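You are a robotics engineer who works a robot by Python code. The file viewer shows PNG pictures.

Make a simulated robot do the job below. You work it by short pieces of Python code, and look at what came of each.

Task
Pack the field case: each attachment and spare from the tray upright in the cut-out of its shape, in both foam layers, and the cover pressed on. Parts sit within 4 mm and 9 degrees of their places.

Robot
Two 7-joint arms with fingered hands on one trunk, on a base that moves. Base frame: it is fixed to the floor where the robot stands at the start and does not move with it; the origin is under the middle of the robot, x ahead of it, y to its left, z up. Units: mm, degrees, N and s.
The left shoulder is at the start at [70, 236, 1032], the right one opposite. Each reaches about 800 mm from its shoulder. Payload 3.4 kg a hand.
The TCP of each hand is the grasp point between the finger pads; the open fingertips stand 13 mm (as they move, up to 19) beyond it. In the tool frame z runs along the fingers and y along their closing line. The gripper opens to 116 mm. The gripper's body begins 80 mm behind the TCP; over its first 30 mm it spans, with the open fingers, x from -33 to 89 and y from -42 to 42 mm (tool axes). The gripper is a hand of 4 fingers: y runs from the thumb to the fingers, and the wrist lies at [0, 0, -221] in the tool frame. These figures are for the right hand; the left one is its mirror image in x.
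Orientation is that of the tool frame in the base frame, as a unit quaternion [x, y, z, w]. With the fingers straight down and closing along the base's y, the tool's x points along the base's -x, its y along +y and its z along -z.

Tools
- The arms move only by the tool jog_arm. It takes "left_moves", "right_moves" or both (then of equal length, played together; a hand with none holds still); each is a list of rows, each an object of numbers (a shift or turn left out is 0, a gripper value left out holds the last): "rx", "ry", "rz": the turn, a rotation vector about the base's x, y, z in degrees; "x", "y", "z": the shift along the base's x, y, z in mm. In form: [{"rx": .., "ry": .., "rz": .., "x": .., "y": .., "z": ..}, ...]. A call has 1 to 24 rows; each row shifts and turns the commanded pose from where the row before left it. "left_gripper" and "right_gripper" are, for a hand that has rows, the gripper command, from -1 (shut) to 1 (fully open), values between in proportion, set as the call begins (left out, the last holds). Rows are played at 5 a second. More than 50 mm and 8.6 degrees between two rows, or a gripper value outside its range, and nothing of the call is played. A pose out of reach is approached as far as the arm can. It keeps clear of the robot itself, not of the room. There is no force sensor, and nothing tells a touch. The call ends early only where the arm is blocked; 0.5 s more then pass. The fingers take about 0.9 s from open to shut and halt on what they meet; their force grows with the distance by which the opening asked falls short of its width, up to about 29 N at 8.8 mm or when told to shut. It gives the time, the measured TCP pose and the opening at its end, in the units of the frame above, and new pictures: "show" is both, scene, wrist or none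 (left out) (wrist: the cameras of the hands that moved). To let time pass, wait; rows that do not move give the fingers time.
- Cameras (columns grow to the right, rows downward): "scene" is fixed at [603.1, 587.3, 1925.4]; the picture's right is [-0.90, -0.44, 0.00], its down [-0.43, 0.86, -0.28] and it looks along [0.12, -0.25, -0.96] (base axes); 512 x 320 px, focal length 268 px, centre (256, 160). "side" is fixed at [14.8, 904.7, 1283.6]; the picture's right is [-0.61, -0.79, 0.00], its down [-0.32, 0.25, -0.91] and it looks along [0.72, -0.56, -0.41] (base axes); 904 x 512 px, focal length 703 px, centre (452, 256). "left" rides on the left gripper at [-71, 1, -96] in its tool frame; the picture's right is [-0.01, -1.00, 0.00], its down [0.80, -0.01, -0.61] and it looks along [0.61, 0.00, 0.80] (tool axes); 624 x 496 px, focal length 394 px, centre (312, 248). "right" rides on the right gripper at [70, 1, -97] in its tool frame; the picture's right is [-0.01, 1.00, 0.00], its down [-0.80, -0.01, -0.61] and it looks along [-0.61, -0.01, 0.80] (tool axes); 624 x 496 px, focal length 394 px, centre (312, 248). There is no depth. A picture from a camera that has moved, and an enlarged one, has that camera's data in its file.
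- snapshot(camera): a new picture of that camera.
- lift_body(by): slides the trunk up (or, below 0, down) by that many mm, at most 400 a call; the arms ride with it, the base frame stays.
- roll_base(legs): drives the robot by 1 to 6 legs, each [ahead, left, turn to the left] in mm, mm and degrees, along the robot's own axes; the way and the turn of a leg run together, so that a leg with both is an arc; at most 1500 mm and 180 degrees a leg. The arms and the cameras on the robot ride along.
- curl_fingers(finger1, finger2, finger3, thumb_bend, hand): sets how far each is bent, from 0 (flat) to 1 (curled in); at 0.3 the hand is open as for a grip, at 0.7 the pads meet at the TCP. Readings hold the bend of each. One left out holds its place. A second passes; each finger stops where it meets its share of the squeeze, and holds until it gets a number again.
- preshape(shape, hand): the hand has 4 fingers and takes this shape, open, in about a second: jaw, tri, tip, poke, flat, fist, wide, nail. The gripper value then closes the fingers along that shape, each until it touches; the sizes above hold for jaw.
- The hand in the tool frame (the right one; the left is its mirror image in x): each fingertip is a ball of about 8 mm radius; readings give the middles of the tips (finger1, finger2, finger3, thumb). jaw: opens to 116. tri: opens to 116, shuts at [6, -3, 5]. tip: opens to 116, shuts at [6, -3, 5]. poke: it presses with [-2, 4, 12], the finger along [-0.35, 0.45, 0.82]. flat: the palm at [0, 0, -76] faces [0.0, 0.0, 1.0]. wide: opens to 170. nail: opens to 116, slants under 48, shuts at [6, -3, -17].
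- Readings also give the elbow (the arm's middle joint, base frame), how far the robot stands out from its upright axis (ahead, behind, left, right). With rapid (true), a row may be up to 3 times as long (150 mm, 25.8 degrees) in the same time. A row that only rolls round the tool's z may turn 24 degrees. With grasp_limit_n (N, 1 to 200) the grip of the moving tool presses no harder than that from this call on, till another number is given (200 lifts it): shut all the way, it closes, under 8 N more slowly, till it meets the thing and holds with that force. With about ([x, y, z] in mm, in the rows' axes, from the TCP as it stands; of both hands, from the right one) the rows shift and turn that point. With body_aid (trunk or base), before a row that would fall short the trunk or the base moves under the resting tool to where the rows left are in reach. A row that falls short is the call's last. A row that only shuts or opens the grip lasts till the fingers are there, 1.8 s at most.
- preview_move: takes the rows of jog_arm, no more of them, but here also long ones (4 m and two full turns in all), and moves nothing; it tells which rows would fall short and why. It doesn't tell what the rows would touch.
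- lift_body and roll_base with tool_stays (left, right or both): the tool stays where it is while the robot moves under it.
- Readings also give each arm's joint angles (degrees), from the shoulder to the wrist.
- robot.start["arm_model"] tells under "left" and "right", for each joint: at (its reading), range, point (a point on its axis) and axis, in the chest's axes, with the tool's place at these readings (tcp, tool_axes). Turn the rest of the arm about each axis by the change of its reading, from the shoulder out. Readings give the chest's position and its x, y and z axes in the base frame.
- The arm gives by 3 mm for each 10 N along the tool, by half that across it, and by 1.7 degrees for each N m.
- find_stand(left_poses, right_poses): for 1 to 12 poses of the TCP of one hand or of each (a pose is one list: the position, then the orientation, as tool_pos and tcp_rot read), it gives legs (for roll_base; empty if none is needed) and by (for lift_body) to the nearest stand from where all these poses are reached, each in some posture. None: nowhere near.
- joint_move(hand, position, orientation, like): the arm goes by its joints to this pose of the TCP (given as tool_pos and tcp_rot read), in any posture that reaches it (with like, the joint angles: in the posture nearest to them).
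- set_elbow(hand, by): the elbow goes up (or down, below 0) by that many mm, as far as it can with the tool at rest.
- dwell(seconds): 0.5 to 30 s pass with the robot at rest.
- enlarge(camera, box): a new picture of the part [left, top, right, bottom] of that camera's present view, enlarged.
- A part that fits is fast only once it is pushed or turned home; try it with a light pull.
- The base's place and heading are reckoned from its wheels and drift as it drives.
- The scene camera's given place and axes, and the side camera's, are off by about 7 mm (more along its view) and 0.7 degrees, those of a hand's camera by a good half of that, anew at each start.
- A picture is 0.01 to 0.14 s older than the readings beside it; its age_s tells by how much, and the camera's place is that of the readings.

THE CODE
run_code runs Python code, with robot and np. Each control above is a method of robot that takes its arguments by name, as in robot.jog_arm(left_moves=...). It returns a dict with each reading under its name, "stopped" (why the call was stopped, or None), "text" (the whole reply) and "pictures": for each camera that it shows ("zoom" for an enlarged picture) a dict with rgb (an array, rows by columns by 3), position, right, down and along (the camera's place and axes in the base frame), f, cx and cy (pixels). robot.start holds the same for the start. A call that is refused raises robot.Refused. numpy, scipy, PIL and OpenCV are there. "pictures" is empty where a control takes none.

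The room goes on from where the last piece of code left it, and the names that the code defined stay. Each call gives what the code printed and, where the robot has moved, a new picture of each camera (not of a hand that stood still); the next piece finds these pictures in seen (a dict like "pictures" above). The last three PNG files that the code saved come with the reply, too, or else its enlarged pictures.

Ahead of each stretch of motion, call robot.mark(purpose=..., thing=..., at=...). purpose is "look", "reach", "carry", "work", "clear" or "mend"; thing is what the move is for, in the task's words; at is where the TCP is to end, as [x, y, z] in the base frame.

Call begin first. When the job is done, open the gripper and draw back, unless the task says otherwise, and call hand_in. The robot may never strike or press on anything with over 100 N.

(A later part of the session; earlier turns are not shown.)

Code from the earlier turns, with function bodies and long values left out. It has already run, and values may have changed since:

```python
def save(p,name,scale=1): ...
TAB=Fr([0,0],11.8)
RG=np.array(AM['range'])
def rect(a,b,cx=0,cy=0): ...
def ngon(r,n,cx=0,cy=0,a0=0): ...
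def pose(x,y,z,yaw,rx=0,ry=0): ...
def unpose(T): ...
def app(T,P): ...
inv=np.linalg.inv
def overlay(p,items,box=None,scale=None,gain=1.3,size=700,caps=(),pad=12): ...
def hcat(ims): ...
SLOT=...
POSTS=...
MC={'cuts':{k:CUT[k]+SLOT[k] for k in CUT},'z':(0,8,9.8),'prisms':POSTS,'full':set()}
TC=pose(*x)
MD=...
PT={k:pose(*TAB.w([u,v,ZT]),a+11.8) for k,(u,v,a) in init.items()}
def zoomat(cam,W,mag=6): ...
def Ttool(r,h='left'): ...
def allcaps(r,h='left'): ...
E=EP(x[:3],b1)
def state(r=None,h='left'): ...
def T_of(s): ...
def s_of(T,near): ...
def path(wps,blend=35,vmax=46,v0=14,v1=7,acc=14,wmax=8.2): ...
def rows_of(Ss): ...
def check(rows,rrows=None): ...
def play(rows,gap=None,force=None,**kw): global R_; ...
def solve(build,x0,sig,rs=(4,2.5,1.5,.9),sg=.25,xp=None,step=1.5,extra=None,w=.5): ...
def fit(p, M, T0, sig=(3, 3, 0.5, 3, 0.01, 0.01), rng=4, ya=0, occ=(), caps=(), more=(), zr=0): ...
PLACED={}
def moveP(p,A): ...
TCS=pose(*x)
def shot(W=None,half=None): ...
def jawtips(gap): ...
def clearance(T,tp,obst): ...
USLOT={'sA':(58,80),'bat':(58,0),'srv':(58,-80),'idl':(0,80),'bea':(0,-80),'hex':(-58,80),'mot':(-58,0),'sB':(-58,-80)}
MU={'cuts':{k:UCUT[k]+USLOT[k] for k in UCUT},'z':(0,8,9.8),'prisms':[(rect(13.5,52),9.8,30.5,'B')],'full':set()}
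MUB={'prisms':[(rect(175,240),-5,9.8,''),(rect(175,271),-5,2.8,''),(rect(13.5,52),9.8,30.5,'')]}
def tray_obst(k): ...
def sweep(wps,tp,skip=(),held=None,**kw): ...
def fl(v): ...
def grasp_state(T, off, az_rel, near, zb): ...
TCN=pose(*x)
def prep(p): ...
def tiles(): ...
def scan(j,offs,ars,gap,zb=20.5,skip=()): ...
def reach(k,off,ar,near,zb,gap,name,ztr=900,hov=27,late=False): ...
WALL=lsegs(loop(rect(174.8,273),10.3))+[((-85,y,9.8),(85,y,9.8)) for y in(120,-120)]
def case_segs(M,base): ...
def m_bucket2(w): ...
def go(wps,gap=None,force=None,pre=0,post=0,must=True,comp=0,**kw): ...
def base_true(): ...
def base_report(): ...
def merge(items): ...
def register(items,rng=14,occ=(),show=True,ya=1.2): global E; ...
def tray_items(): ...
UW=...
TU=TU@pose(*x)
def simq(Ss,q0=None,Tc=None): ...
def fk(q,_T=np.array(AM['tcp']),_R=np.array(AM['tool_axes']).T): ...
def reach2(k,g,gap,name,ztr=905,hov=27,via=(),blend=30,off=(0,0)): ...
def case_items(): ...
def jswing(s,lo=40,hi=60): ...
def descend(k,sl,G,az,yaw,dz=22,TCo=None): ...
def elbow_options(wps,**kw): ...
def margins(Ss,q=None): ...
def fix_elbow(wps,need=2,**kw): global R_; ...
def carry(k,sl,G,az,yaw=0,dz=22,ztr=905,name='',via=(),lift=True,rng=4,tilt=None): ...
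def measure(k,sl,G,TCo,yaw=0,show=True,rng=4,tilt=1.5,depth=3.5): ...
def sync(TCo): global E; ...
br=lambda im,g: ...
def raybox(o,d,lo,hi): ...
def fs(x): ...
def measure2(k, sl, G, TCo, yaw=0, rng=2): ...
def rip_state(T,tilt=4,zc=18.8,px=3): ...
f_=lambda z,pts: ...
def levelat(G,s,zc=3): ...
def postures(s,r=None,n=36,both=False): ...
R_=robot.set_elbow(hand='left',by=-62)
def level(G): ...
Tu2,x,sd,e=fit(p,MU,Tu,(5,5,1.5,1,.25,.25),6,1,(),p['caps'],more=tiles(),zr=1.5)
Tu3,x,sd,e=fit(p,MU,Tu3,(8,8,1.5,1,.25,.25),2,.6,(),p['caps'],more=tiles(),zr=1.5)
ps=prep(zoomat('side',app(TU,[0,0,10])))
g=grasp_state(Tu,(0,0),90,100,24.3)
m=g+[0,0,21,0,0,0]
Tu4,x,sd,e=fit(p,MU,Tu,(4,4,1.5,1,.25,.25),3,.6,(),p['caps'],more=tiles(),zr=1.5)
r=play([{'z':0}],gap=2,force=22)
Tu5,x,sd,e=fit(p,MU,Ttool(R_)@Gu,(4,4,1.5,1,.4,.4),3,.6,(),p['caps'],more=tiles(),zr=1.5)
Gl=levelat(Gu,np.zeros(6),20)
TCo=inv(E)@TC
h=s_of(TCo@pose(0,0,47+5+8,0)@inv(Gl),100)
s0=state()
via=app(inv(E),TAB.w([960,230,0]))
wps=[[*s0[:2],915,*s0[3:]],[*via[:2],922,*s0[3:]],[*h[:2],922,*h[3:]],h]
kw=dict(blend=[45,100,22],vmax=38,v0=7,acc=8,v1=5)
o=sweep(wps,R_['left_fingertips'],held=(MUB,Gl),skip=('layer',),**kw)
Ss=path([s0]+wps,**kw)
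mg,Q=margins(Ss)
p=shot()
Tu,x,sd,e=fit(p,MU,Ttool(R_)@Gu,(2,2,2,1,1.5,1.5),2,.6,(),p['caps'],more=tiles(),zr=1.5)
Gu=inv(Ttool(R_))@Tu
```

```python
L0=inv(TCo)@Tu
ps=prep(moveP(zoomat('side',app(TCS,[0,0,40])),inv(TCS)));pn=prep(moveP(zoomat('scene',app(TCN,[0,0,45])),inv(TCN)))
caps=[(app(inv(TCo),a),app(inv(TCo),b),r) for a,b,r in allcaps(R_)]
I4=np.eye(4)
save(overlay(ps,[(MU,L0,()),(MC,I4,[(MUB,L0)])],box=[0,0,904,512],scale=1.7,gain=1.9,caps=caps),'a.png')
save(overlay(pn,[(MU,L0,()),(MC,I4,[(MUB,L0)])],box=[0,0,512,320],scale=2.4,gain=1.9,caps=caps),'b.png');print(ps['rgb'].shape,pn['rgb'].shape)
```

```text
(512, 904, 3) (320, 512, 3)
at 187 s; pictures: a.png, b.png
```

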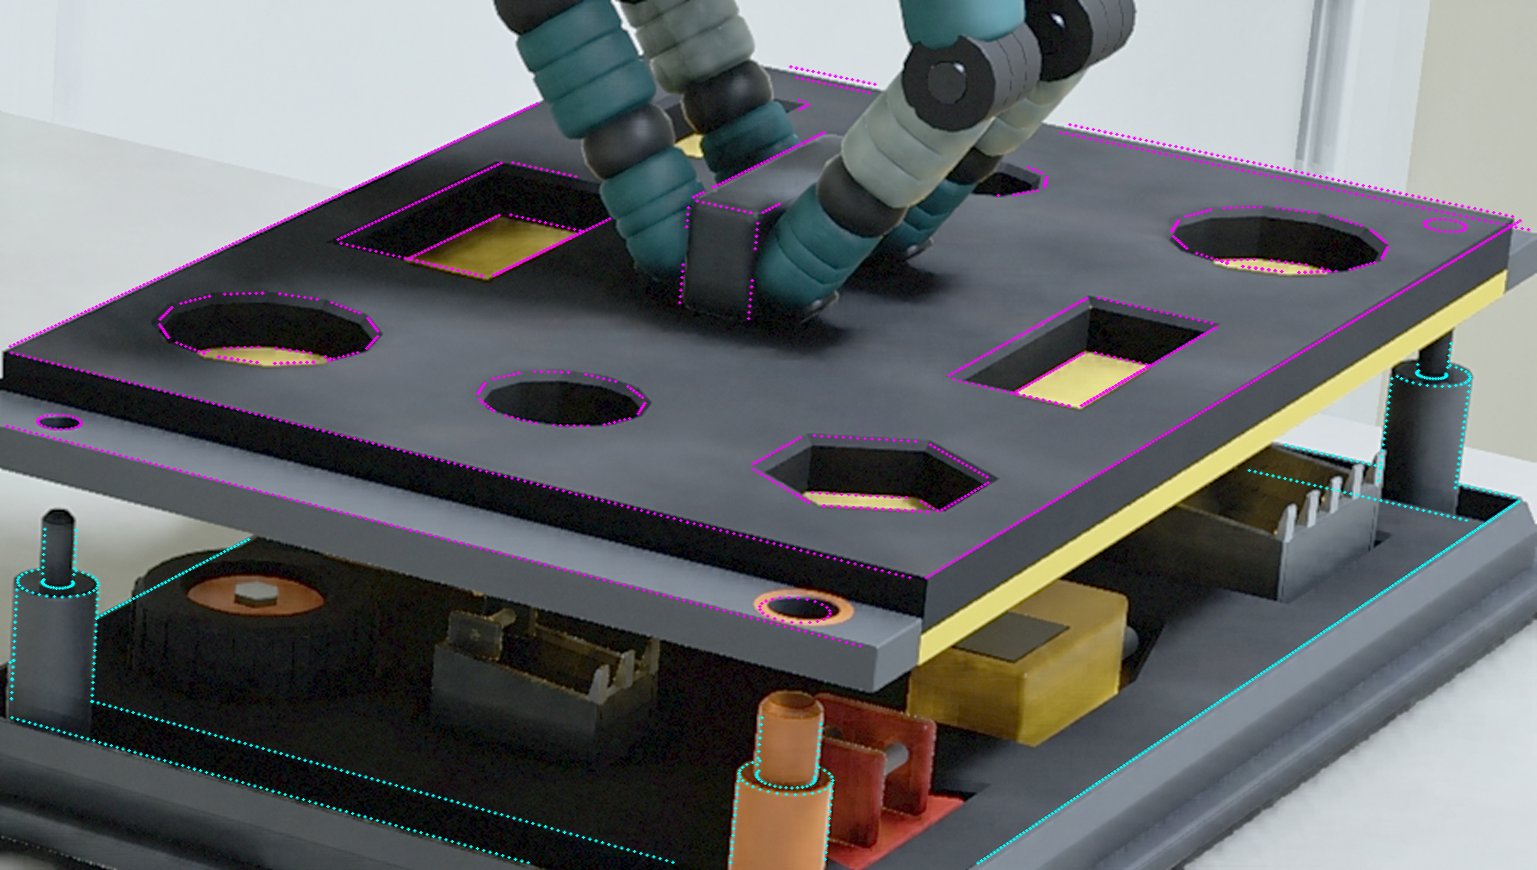

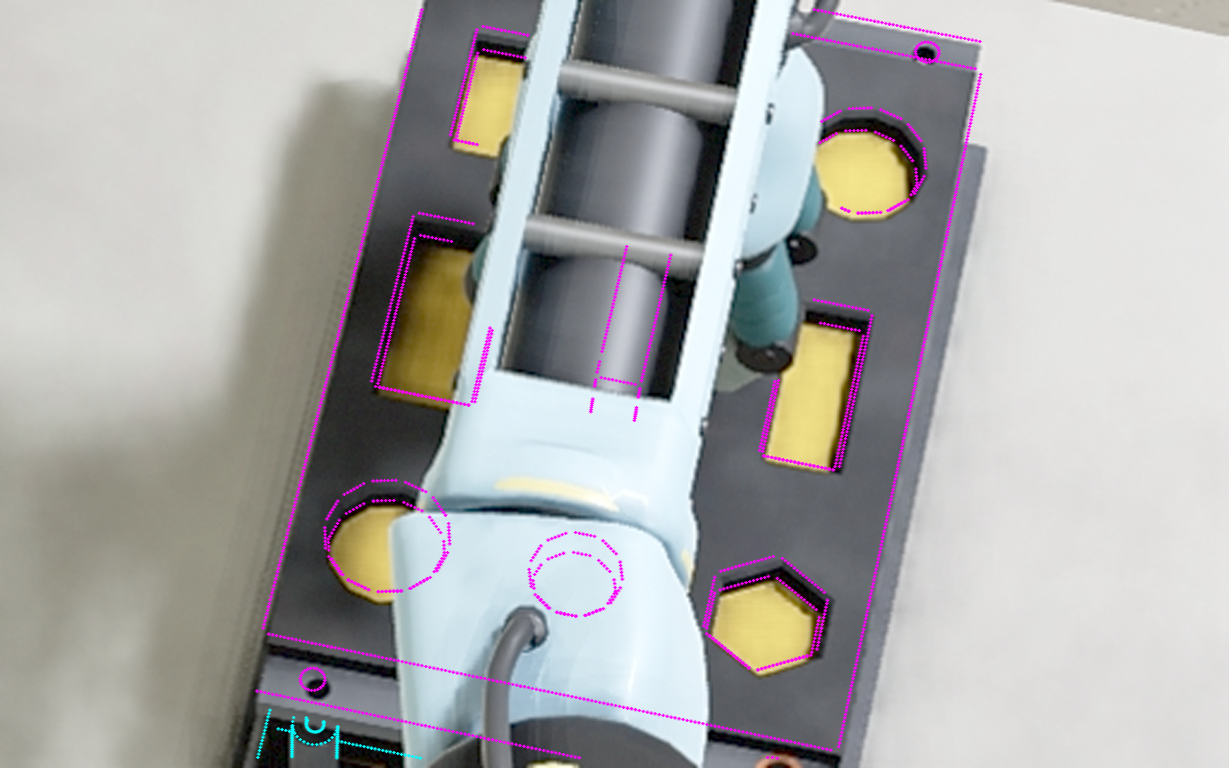

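```python
def armcaps(A):
    T=Ttool(R_);w=app(T,[0,0,-221]);el=np.array(R_['left_elbow']);c=allcaps(R_)+[(w,el,52),(w,app(T,[0,0,-110]),50)]
    return [(app(A,a),app(A,b),r) for a,b,r in c]
def fixed_pics(pts=((0,0,40),(0,110,35))):
    o=[prep(moveP(zoomat('side',app(TCS,W)),inv(TCS))) for W in pts[:1]]+[prep(moveP(zoomat('scene',app(TCN,W)),inv(TCN))) for W in pts]
    return o
def fit_layer(L0,pics,caps,sig=(3,3,3,1,.7,.7),rs=(2.5,1.5,1,.8)):
    Tf=lambda x:pose(*L0[:3,3],0)@pose(*x)@pose(*-L0[:3,3],0)@L0
    x,sd,e=solve(lambda x:[(q,MU,Tf(x),(),caps) for q in pics],np.zeros(6),sig,rs=rs,step=1.5);print('layer in case',unpose(Tf(x)),'sd',sd,e);return Tf(x)
caps=armcaps(inv(TCo));pics=fixed_pics()
L1=fit_layer(L0,pics,caps)
for q in pics[:2]:
    x,sd,e=solve(lambda x:[(q,MC,pose(*x),[(MUB,L1)],caps)],np.zeros(6),[1,1,.5,.2,.1,.1],rs=(1.2,.8));print('case resid',x,e)
x,sd,e=solve(lambda x:[(q,MC,pose(*x),[(MUB,L1)],caps) for q in pics],np.zeros(6),[1,1,1,.3,.2,.2],rs=(1.2,.8));print('case resid',x,sd,e)
save(overlay(pics[0],[(MU,L1,()),(MC,I4,[(MUB,L1)])],box=[0,0,904,512],scale=1.7,gain=1.9,caps=caps),'a.png')
save(hcat([overlay(q,[(MU,L1,()),(MC,I4,[(MUB,L1)])],box=[90,0,430,320],scale=2.3,gain=1.9,caps=caps) for q in pics[1:]]),'b.png')
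```

```text
layer in case [ 0.37  3.27 60.77  0.62  0.2  -0.06] sd [0.04 0.08 0.04 0.03 0.02 0.02] [(1241, 0.11), (609, 0.35), (332, 0.27)]
case resid [-0.44  0.94  0.38 -0.1  -0.11  0.03] [(494, 0.16)]
case resid [ 0.54  0.54 -0.05 -0.01 -0.01 -0.  ] [(67, 0.31)]
case resid [-0.27  0.79  0.35 -0.15 -0.16 -0.04] [0.1  0.17 0.1  0.03 0.03 0.05] [(491, 0.14), (64, 0.62), (101, 0.48)]
at 187 s; pictures: a.png, b.png
```

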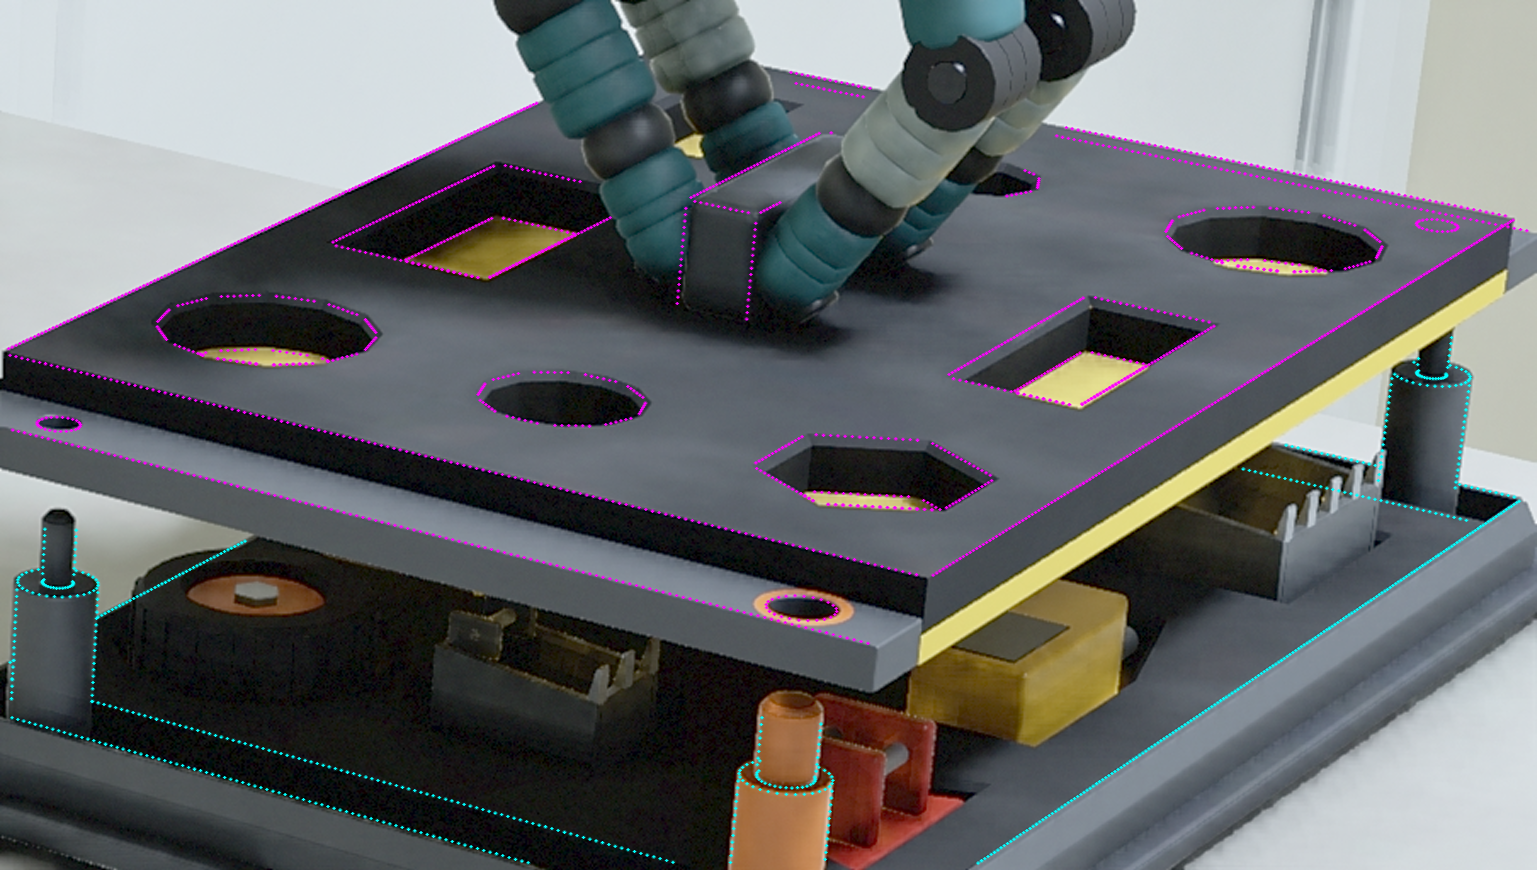

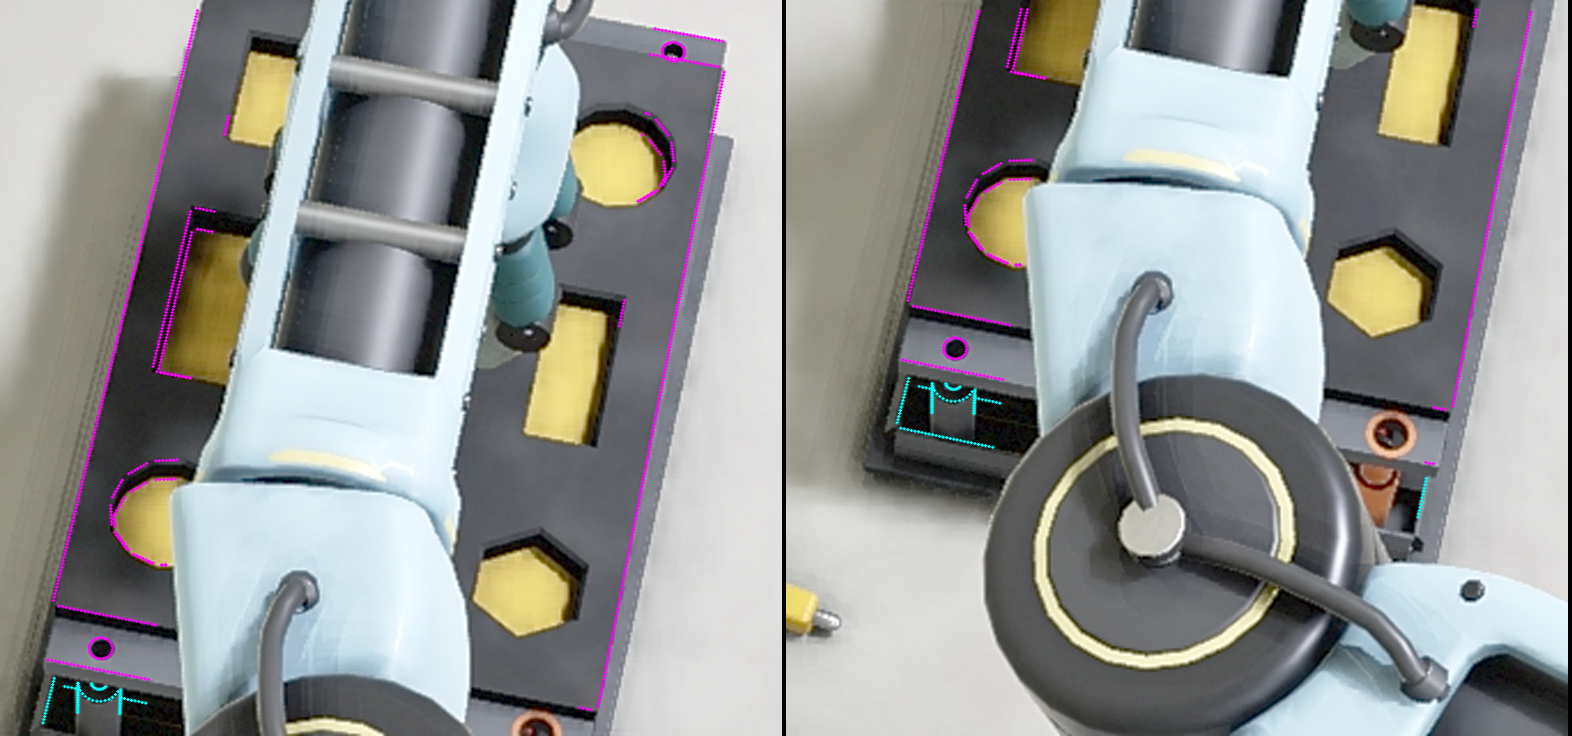

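```python
MPOST={'prisms':POSTS}
x,sd,e=solve(lambda x:[(q,MPOST,pose(*x),[(MUB,L1)],caps) for q in pics],np.zeros(6),[1,1,1,.3,.15,.15],rs=(1.2,.8),step=.8);print('posts resid',x,sd,e)
C1=pose(-.3,.75,.3,-.1)
def layer_move(L,C,z,**kw):
    # L: layer as measured in the case frame, C: where the pins were seen; keep the hand's lean
    u=unpose(inv(C)@L);s0=state();d=TCo[:3,:3]@[-u[0],-u[1],z-u[2]];h=s0+np.r_[d,-u[3],0,0];print('  rel',u.round(2),'move',(h-s0).round(2));return h
h=layer_move(L1,C1,53.2);h[4:]=state()[4:]*0+(state()[4:]-(TCo[:2,:2]@unpose(L1)[4:]))*.5;print(state(),h)
go([h],v0=4,acc=1,v1=3,vmax=5,wmax=2,comp=.45)
caps=armcaps(inv(TCo));pics=fixed_pics();L2=fit_layer(C1@pose(0,0,53.2,0),pics,caps);print(unpose(inv(C1)@L2))
save(overlay(pics[0],[(MU,L2,()),(MC,C1,[(MUB,L2)])],box=[0,0,904,512],scale=1.7,gain=1.9,caps=caps),'a.png')
save(hcat([overlay(q,[(MU,L2,()),(MC,C1,[(MUB,L2)])],box=[90,0,430,320],scale=2.3,gain=1.9,caps=caps) for q in pics[1:]]),'b.png')
```

```text
posts resid [-0.52  0.98  0.65 -0.11 -0.03  0.18] [0.09 0.16 0.1  0.02 0.03 0.05] [(397, 0.19), (88, 0.53), (93, 0.3)]
  rel [ 0.67  2.52 60.47  0.72  0.2  -0.06] move [-0.09 -2.6  -7.27 -0.72  0.    0.  ]
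[793.6  -61.8  894.2  103.07   0.05   0.25] [793.51 -64.4  886.93 102.35  -0.08   0.13]
  rows 3 err [-0.1  1.4  0.4  0.1 -0.3 -0. ] gap 12.2 q [  69   43  -67   76 -107   94   90] elbz 1098 chest 1166
layer in case [ 0.37  0.83 53.59  0.17 -0.26 -0.18] sd [0.04 0.08 0.04 0.03 0.01 0.02] [(1252, 0.13), (621, 0.39), (337, 0.44)]
[ 0.67  0.08 53.29  0.27 -0.26 -0.18]
at 188 s; pictures: scene, left, side, a.png, b.png
```

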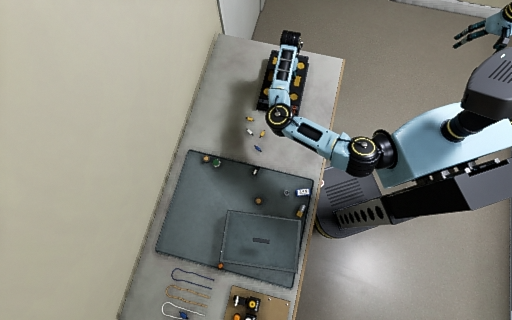

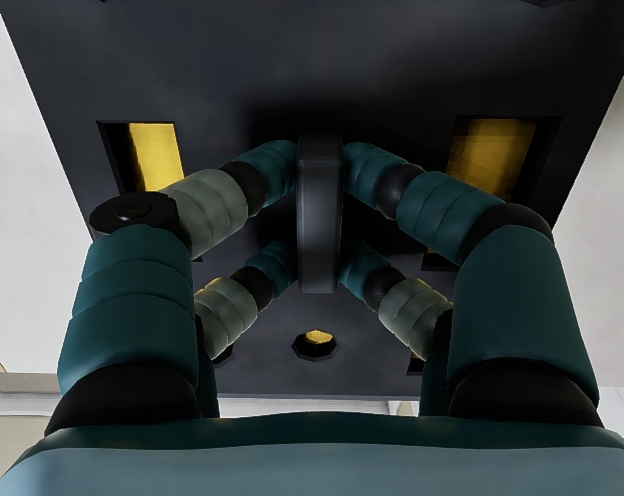

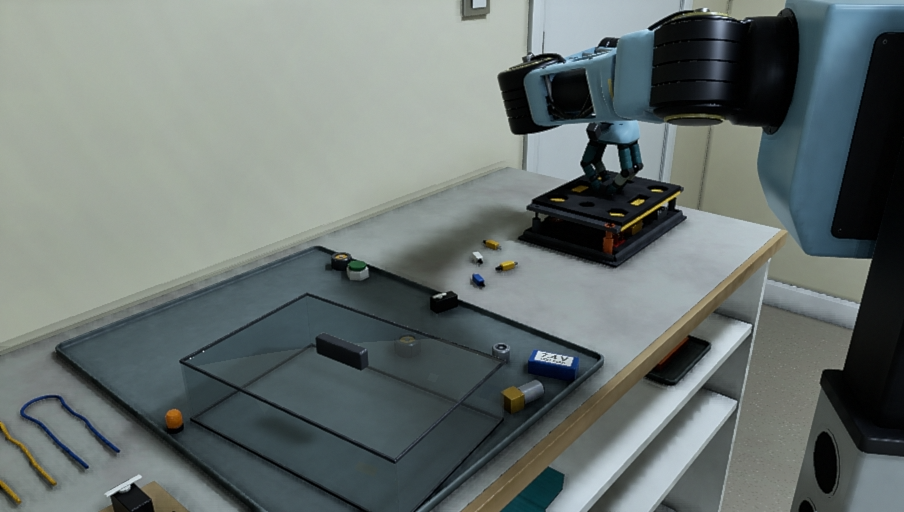

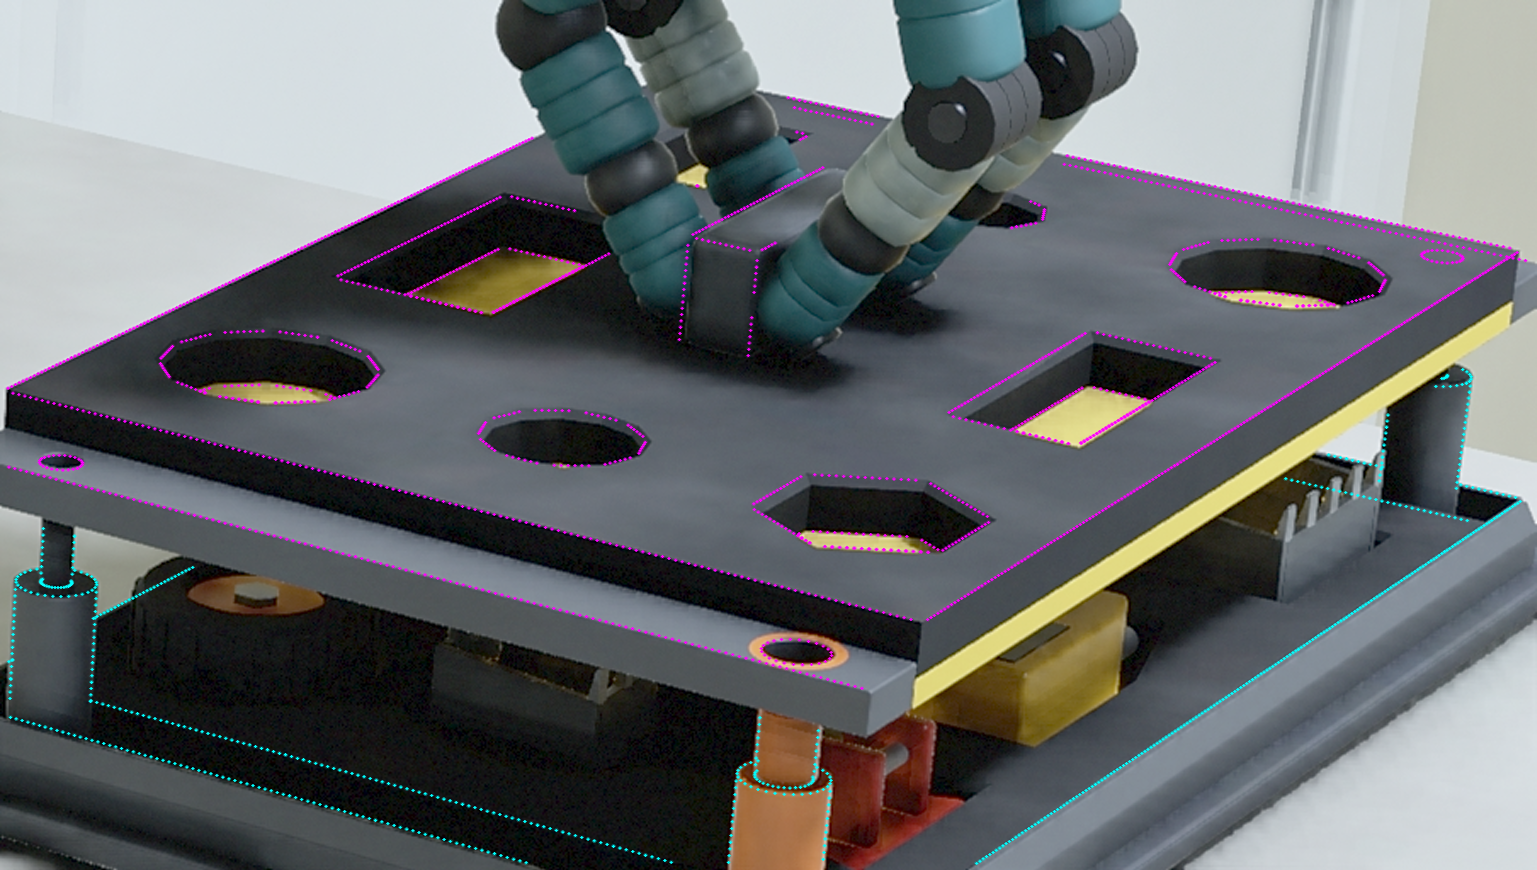

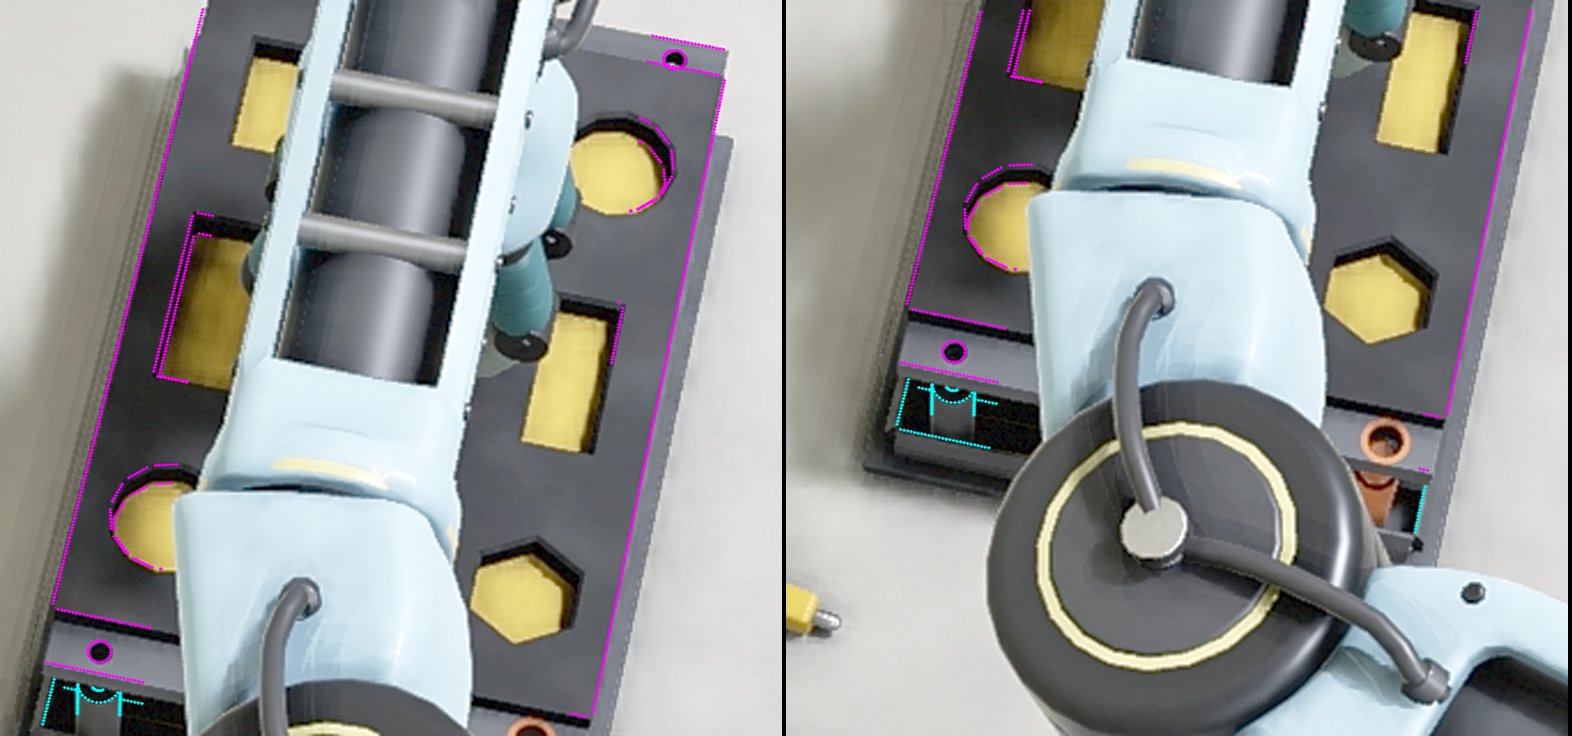

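```python
h=layer_move(L2,C1,39.0);m=h+[0,0,13.3,0,0,0]
go([m,h],blend=.5,v0=1.5,acc=1,v1=2.5,vmax=3.5,wmax=2,comp=.45)
caps=armcaps(inv(TCo));pics=fixed_pics();L3=fit_layer(C1@pose(0,0,39.2,0),pics,caps);print(unpose(inv(C1)@L3))
p=shot();Tu,x,sd,e=fit(p,MU,Ttool(R_)@Gu,(2,2,2,1,1.5,1.5),2,.6,(),p['caps'],more=tiles(),zr=1.5);print('moved in hand',x,e)
save(overlay(pics[0],[(MU,L3,()),(MC,C1,[(MUB,L3)])],box=[0,0,904,512],scale=1.7,gain=1.9,caps=caps),'a.png')
```

```text
rel [ 0.67  0.08 53.29  0.27 -0.26 -0.18] move [ -0.63  -0.23 -14.29  -0.27   0.     0.  ]
  rows 6 err [ 1.8 -3.2 -0.  -0.1  0.   0. ] gap 12.3 q [  68   42  -68   76 -107   92   89] elbz 1093 chest 1166
layer in case [-0.14  0.76 39.25 -0.22 -0.12  0.3 ] sd [0.04 0.08 0.04 0.03 0.02 0.02] [(1251, 0.13), (600, 0.32), (327, 0.31)]
[ 0.16  0.01 38.95 -0.12 -0.12  0.3 ]
moved in hand [-0.11  0.03  0.1   0.12  0.07  0.43] [(412, 0.12), (113, 0.11), (112, 0.13), (144, 0.13)]
at 190 s; pictures: scene, left, side, a.png
```

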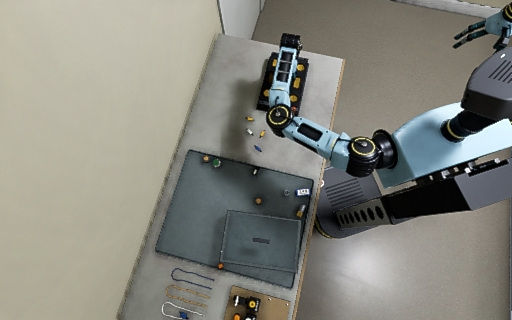

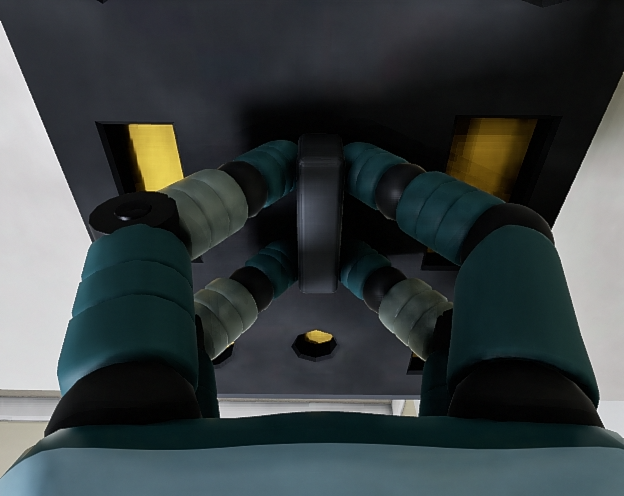

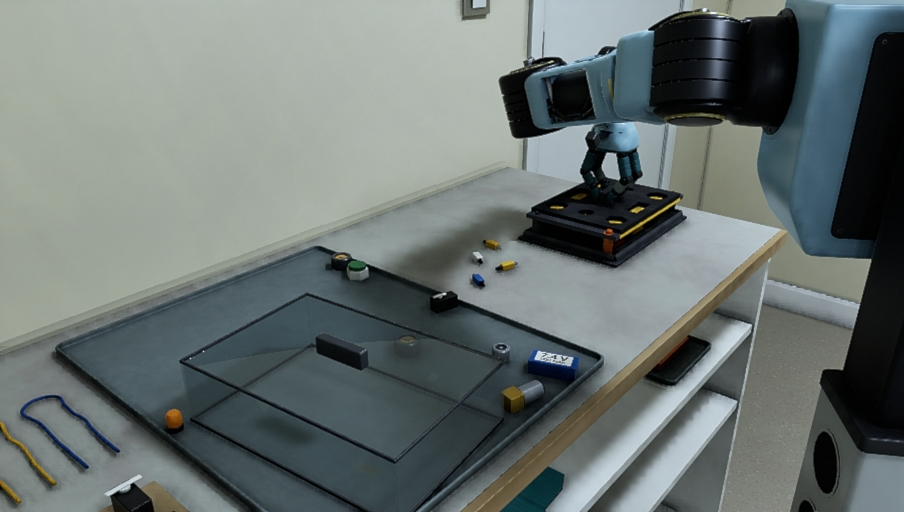

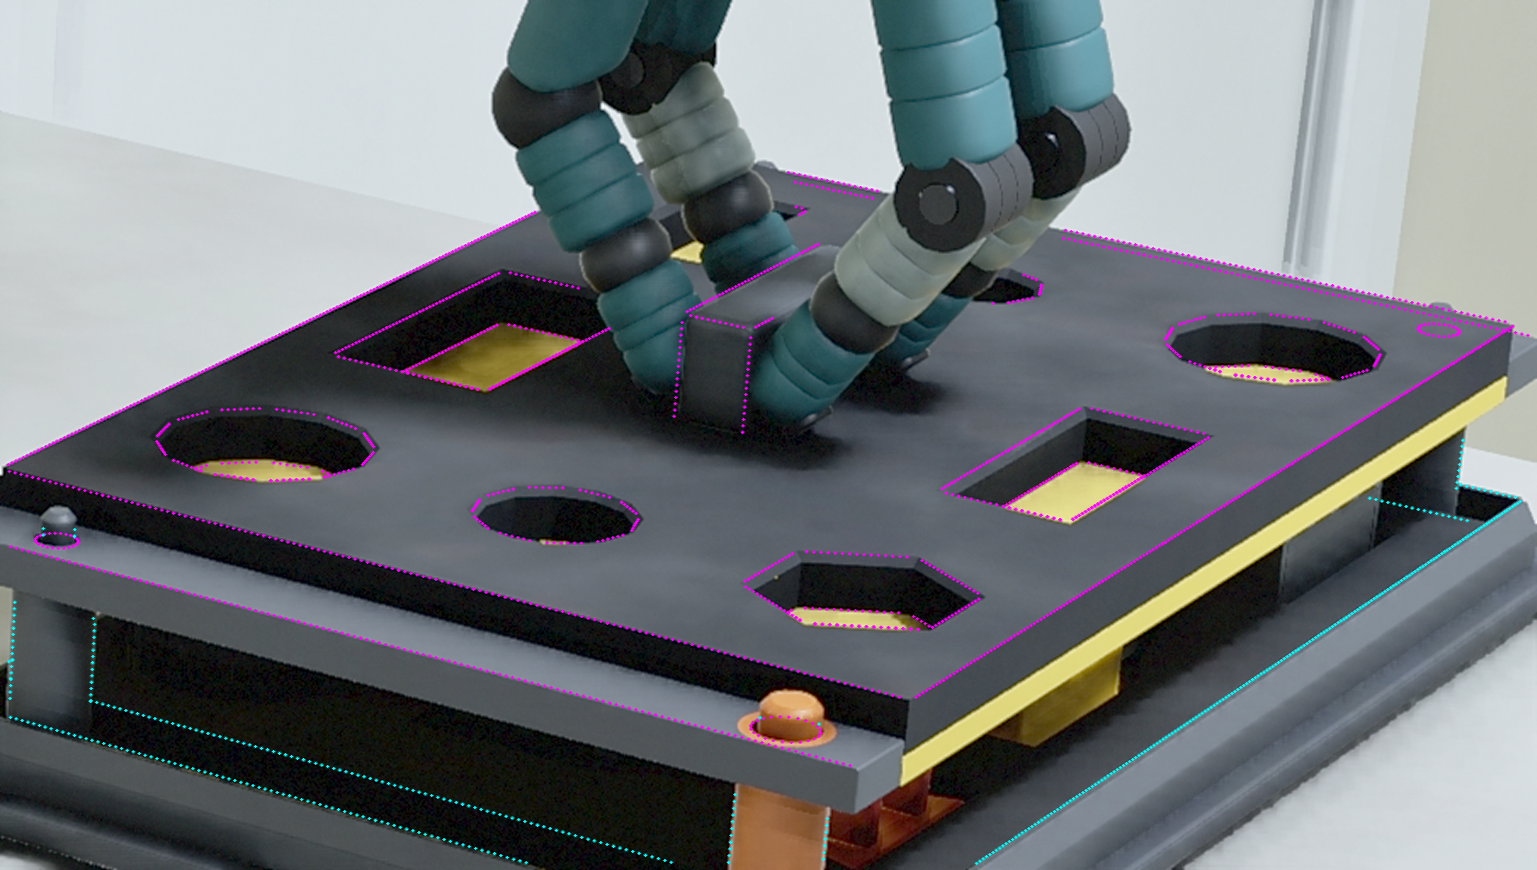

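```python
robot.mark(purpose='clear',thing='upper foam layer',at=fl(state()+[0,0,50,0,0,0]));play([{'z':0}],gap=26)
caps=armcaps(inv(TCo));pics=fixed_pics();L4=fit_layer(L3,pics,caps);print(unpose(inv(C1)@L4))
p=shot();Tu,x,sd,e=fit(p,MU,Ttool(R_)@Gu,(2,2,2,1,1.5,1.5),2,.6,(),p['caps'],more=tiles(),zr=1.5);print('moved',x,e,unpose(Tu))
save(overlay(pics[0],[(MU,L4,())],box=[0,0,904,512],scale=1.2,gain=1.9,caps=caps),'a.png')
print(RG.T)
```

```text
layer in case [-0.14  0.69 39.15 -0.22 -0.08  0.28] sd [0.04 0.08 0.04 0.03 0.02 0.02] [(1275, 0.14), (593, 0.34), (331, 0.28)]
[ 0.16 -0.05 38.85 -0.12 -0.08  0.28]
moved [ 0.1   0.04 -0.2   0.15  0.02  0.46] [(478, 0.11), (113, 0.09), (113, 0.13), (214, 0.17)] [795.1  -65.64 848.55  11.96  -0.35   0.19]
[[ -66.  -23. -147.    2. -164. -115. -172.]
 [ 170.  147.  147.  144.  164.  115.  172.]]
at 191 s; pictures: scene, left, side, a.png
```

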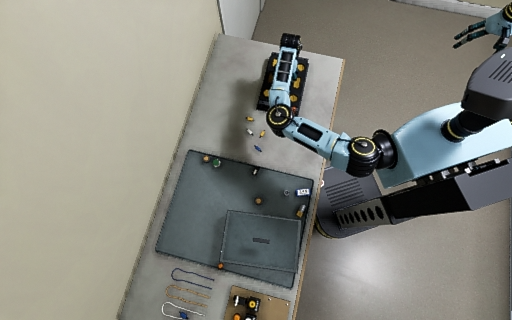

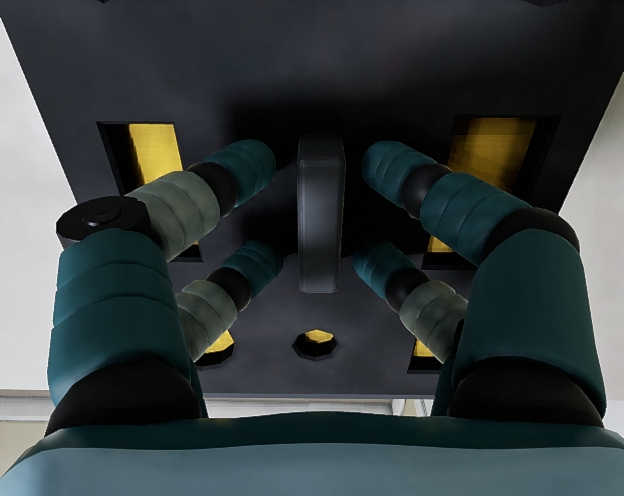

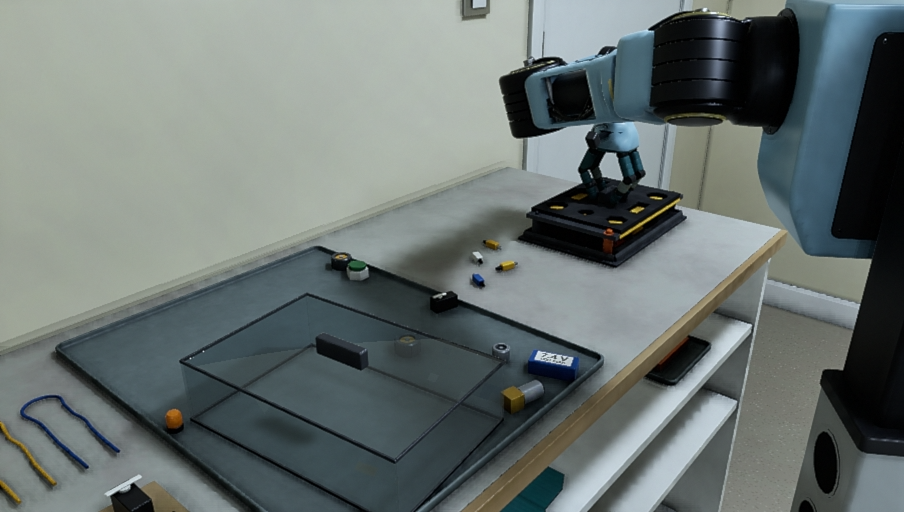

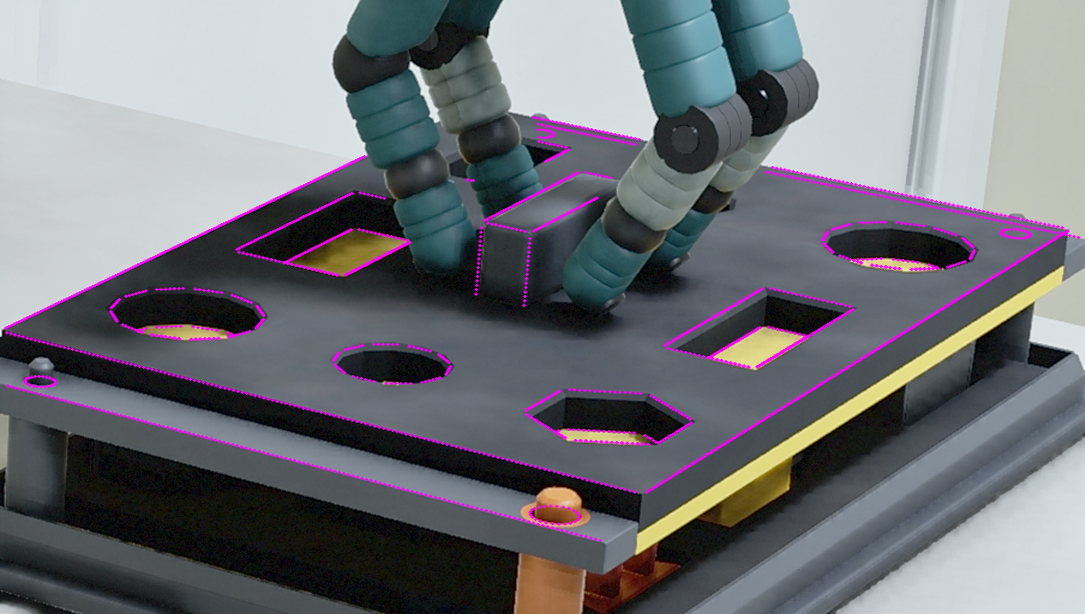

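```python
TC0,TCS0,TCN0,MC0,SLOT0,PLACED0,POSTS0,WALL0=TC,TCS,TCN,MC,SLOT,dict(PLACED),POSTS,WALL
Lf=pose(*unpose(L4)[:4])
TC=TC0@Lf;TCS=TCS0@L4;TCN=TCN0@L4;TU=TC;MC=MU;SLOT=USLOT;PLACED={};POSTS=list(MU['prisms']);WALL=UW;case_segs(MC,WALL)
MCASE={'prisms':[(rect(195,292),-49,-42,''),(rect(183,281),-42,-29,''),(rect(175,271),-29,2.8,'')]+[(ngon(5,8,a,b),0,8.5,'') for a in(-70,70) for b in(-128,128)]}
def setE(yaw,odom,world):
    global E
    E=pose(0,0,0,yaw);E[:3,3]=np.array(world)-app(E,odom)
setE(.9,[794.2,-64.2,848.6],TC[:3,3])
def sync(TCo):
    c=Ttool(R_)[:3,3].copy();c[2]=TCo[2,3];setE(unpose(E)[3],c,app(TC@inv(TCo),c))
print(unpose(E),unpose(TC));base_report()
scan('sA',[(0,0)],[a-unpose(PT['sA'])[3]+11.8 for a in(60,90,120)],27)
scan('sB',[(0,0)],[a-unpose(PT['sB'])[3]+11.8 for a in(0,30,90,180)],27)
for a in(200,215,230,245,260,275,290,305,320):
    t=np.radians(a+11.8);g=np.r_[PT['bea'][:3,3]+[-19*np.cos(t),-19*np.sin(t),21],a+11.8,0,0];go_=s_of(inv(E)@T_of(g),a)
    P=postures(go_,both=True);b=max(P,key=lambda x:x[3]) if P else None
    print(a,clearance(T_of(g),jawtips(24),tray_obst('bea')),len(P),(np.round(b[1]),round(b[3])) if b else None)
```

```text
[  4.3  -13.08  -1.09   0.9    0.     0.  ] [799.41 -64.8  847.51  12.72   0.     0.  ]
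  base u,v 241.7 102.8 theta 58.1 gap to shelves 30.8 shoulder [479. 168.]
sA (0, 0) 60.00000907792649 az 60 {'hex': -3.6, 'rim': 2.7, 'srv': 150.6} self {'sA': 4.1}
sA (0, 0) 90.00000907792649 az 90 {'rim': 1.2, 'hex': 1.4, 'srv': 153.7} self {'sA': 4.2}
sA (0, 0) 120.00000907792649 az 120 {'hex': -5.7, 'rim': 2.7, 'srv': 151.9} self {'sA': 4.1}
sB (0, 0) 6.284433993641869e-06 az 0 {'cover': -3.3, 'srv': 57.0, 'idl': 70.3} self {'sB': 4.2}
sB (0, 0) 30.000006284433994 az 30 {'cover': -5.2, 'srv': 59.1, 'idl': 83.9} self {'sB': 4.1}
sB (0, 0) 90.000006284434 az 90 {'cover': 20.0, 'idl': 59.6, 'srv': 73.1} self {'sB': 4.2}
sB (0, 0) 180.000006284434 az 180 {'cover': -3.3, 'srv': 57.0, 'idl': 70.3} self {'sB': 4.2}
200 {'cover': -3.7, 'rim': 3.7, 'sB': 229.3} 0 None
215 {'cover': 1.4, 'rim': 3.2, 'sB': 232.2} 0 None
230 {'rim': 3.1, 'cover': 6.3, 'sB': 225.2} 0 None
245 {'rim': 3.3, 'cover': 11.0, 'sB': 222.1} 0 None
260 {'rim': 5.0, 'cover': 15.4, 'sB': 222.0} 0 None
275 {'rim': 5.9, 'cover': 8.6, 'sB': 224.5} 0 None
290 {'cover': -3.0, 'rim': 3.6, 'sB': 231.0} 0 None
305 {'cover': -12.5, 'rim': 3.1, 'sB': 230.5} 37 (array([106., 105., 126.,  20.,  42.,  71., 156.]), 18)
320 {'cover': -12.5, 'rim': 3.1, 'sB': 223.7} 36 (array([104., 100., 118.,  28.,  53.,  70., 166.]), 26)
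at 191 s; pictures: none, as the robot has not moved
```

```python
def off2(ar,d=19): t=np.radians(ar);return (-d*np.cos(t),-d*np.sin(t))
for ar in(30,-30): scan('hex',[off2(ar)],[ar],37)
def leanstate(Tp,az,lean,zc,near=None):
    # near pair on the part's axis at height zc; the wrist leans toward the camera side by lean
    t=np.radians(az);tl=lean*np.array([-np.sin(t),np.cos(t)]);s=np.r_[0,0,0,az,tl];s[:3]=app(Tp,[0,0,zc])-T_of(s)[:3,:3]@[-19,0,4];return s
s0=state();Tb=inv(E)@PT['bea']
for a in(245,255,265):
  for ln in(6,9,12):
    g=leanstate(Tb,a+11,ln,16.5);cl=clearance(E@T_of(g),jawtips(24),tray_obst('bea'))
    w=[[*s0[:2],930,*s0[3:]],[*g[:2],930,*g[3:]],g];Ss=path([s0]+w);mg,Q=margins(Ss);print(a,ln,cl,mg.round(),Q[-1].round(),check(rows_of(Ss))[:90])
W=PT['hex'][:3,3]+[0,0,10];z=zoomat('side',W);z2=zoomat('side',PT['bea'][:3,3]+[0,0,10])
save(hcat([overlay(z,[(MD['hex'],PT['hex'],())],size=500,pad=40,gain=1.5),overlay(z2,[(MD['bea'],PT['bea'],())],size=500,pad=60,gain=1.5)]),'a.png')
```

```text
hex (np.float64(-16.454482671904337), np.float64(-9.499999999999998)) 30 az 31 {'rim': 2.1, 'sA': 11.9, 'srv': 99.4} self {'hex': 3.5}
hex (np.float64(-16.454482671904337), np.float64(9.499999999999998)) -30 az -29 {'rim': 2.0, 'sA': 20.6, 'srv': 103.4} self {'hex': 3.5}
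245 6 {'rim': 2.8, 'cover': 11.1, 'sB': 210.0} [75.  1. 23. 18. 57. 16. 40.] [  95.  126. -124.   36.  -70.   65.  121.] 
245 9 {'rim': 2.8, 'cover': 11.2, 'sB': 204.2} [79.  0. 25. 18. 57. 16. 39.] [  91.  130. -122.   45.  -73.   61.  127.] 
245 12 {'rim': 2.8, 'cover': 9.6, 'sB': 198.4} [82. -0. 27. 17. 57. 16. 37.] [  88.  132. -120.   52.  -77.   57.  132.] 
255 6 {'rim': 3.7, 'cover': 14.1, 'sB': 209.9} [76.  1. 22. 19. 57. 16. 35.] [  94.  126. -125.   36.  -69.   66.  131.] 
255 9 {'rim': 3.7, 'cover': 12.3, 'sB': 204.0} [80.  1. 24. 18. 57. 16. 32.] [  90.  129. -123.   44.  -73.   62.  137.] 
255 12 {'rim': 3.7, 'cover': 9.0, 'sB': 198.2} [83.  0. 26. 18. 57. 16. 28.] [  87.  131. -121.   51.  -76.   58.  142.] 
265 6 {'rim': 5.5, 'cover': 9.7, 'sB': 210.4} [76.  1. 21. 18. 57. 16. 26.] [  94.  125. -126.   36.  -69.   66.  141.] 
265 9 {'rim': 5.5, 'cover': 6.6, 'sB': 204.6} [80.  1. 23. 18. 57. 16. 23.] [  90.  128. -124.   43.  -72.   63.  147.] 
265 12 {'cover': 3.5, 'rim': 5.5, 'sB': 198.9} [83.  1. 24. 18. 57. 16. 19.] [  87.  129. -123.   49.  -75.   60.  152.]
at 191 s; pictures: scene, side, a.png
```

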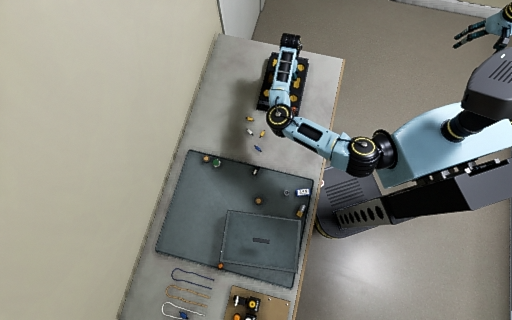

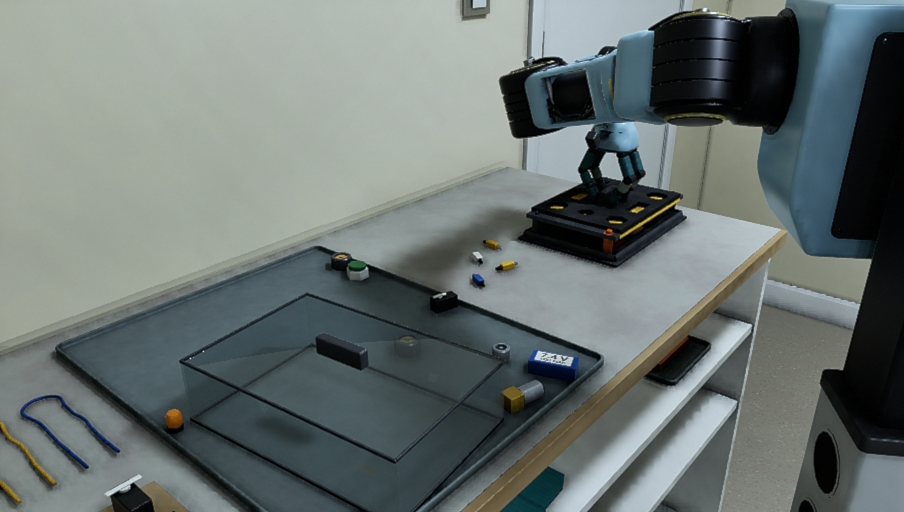

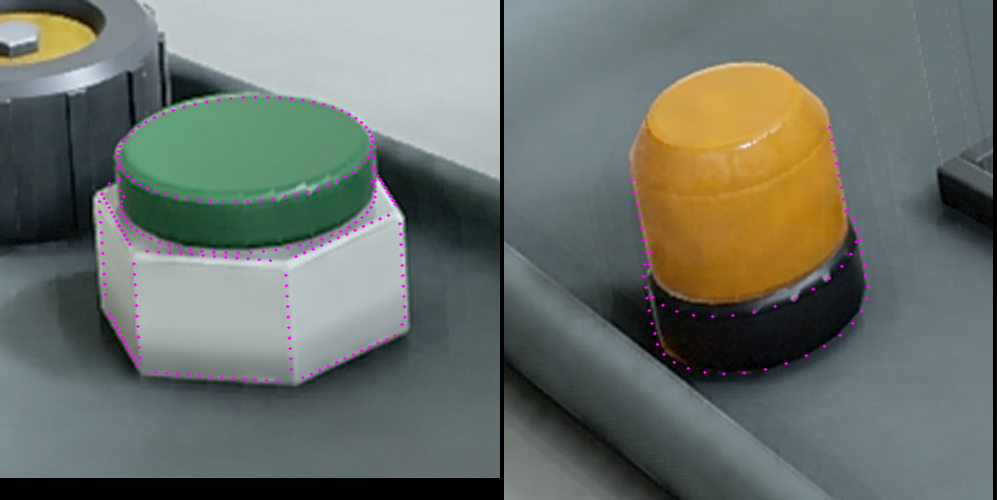

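```python
k='hex';ar=30;off=off2(ar);Tp=reach(k,off,ar,42,20.7,37,'hexagonal button spare',ztr=895)
p=shot();T,x,sd,e=fit(p,MD['sA'],inv(E)@PT['sA'],(3,3,.4,.01,.01,.01),4,0,(),p['caps']);print('sA',x,e)
ps=prep(zoomat('side',app(TCS,[0,0,5])));pn=prep(zoomat('scene',app(TCN,[0,0,5])))
for q,nm in((ps,'TCS'),(pn,'TCN')):
    T0=globals()[nm];x,sd,e=solve(lambda x:[(q,MU,T0@pose(*x),(),())],np.zeros(6),[.4,.4,.3,.15,.1,.1],rs=(1.2,.8));print(nm,x,e);globals()[nm]=T0@pose(*x)
```

```text
sweep {'layer': 1.4, 'hex': 17.3, 'sA': 23.7, 'rim': 29.2}
  rows 15 err [-3.2  0.8  1.8  0.1 -0.1 -0.4] gap 37.2 q [ 52 104 -80  82 -77  65 -26] elbz 1194 chest 1165
part hex shift [-0.76 -2.41  0.35  1.66] [(210, 0.14)]
  in tool [ 0.46 -4.31 49.18] turn 1.5724233322222005
sA [-1.   -2.72  0.51  0.   -0.   -0.  ] [(155, 0.11)]
TCS [ 0.19 -0.39 -0.11 -0.07 -0.01 -0.03] [(1541, 0.13)]
TCN [-0.04 -0.33 -0.41  0.04 -0.17 -0.09] [(1757, 0.29)]
at 195 s; pictures: scene, left, side, a.png
```

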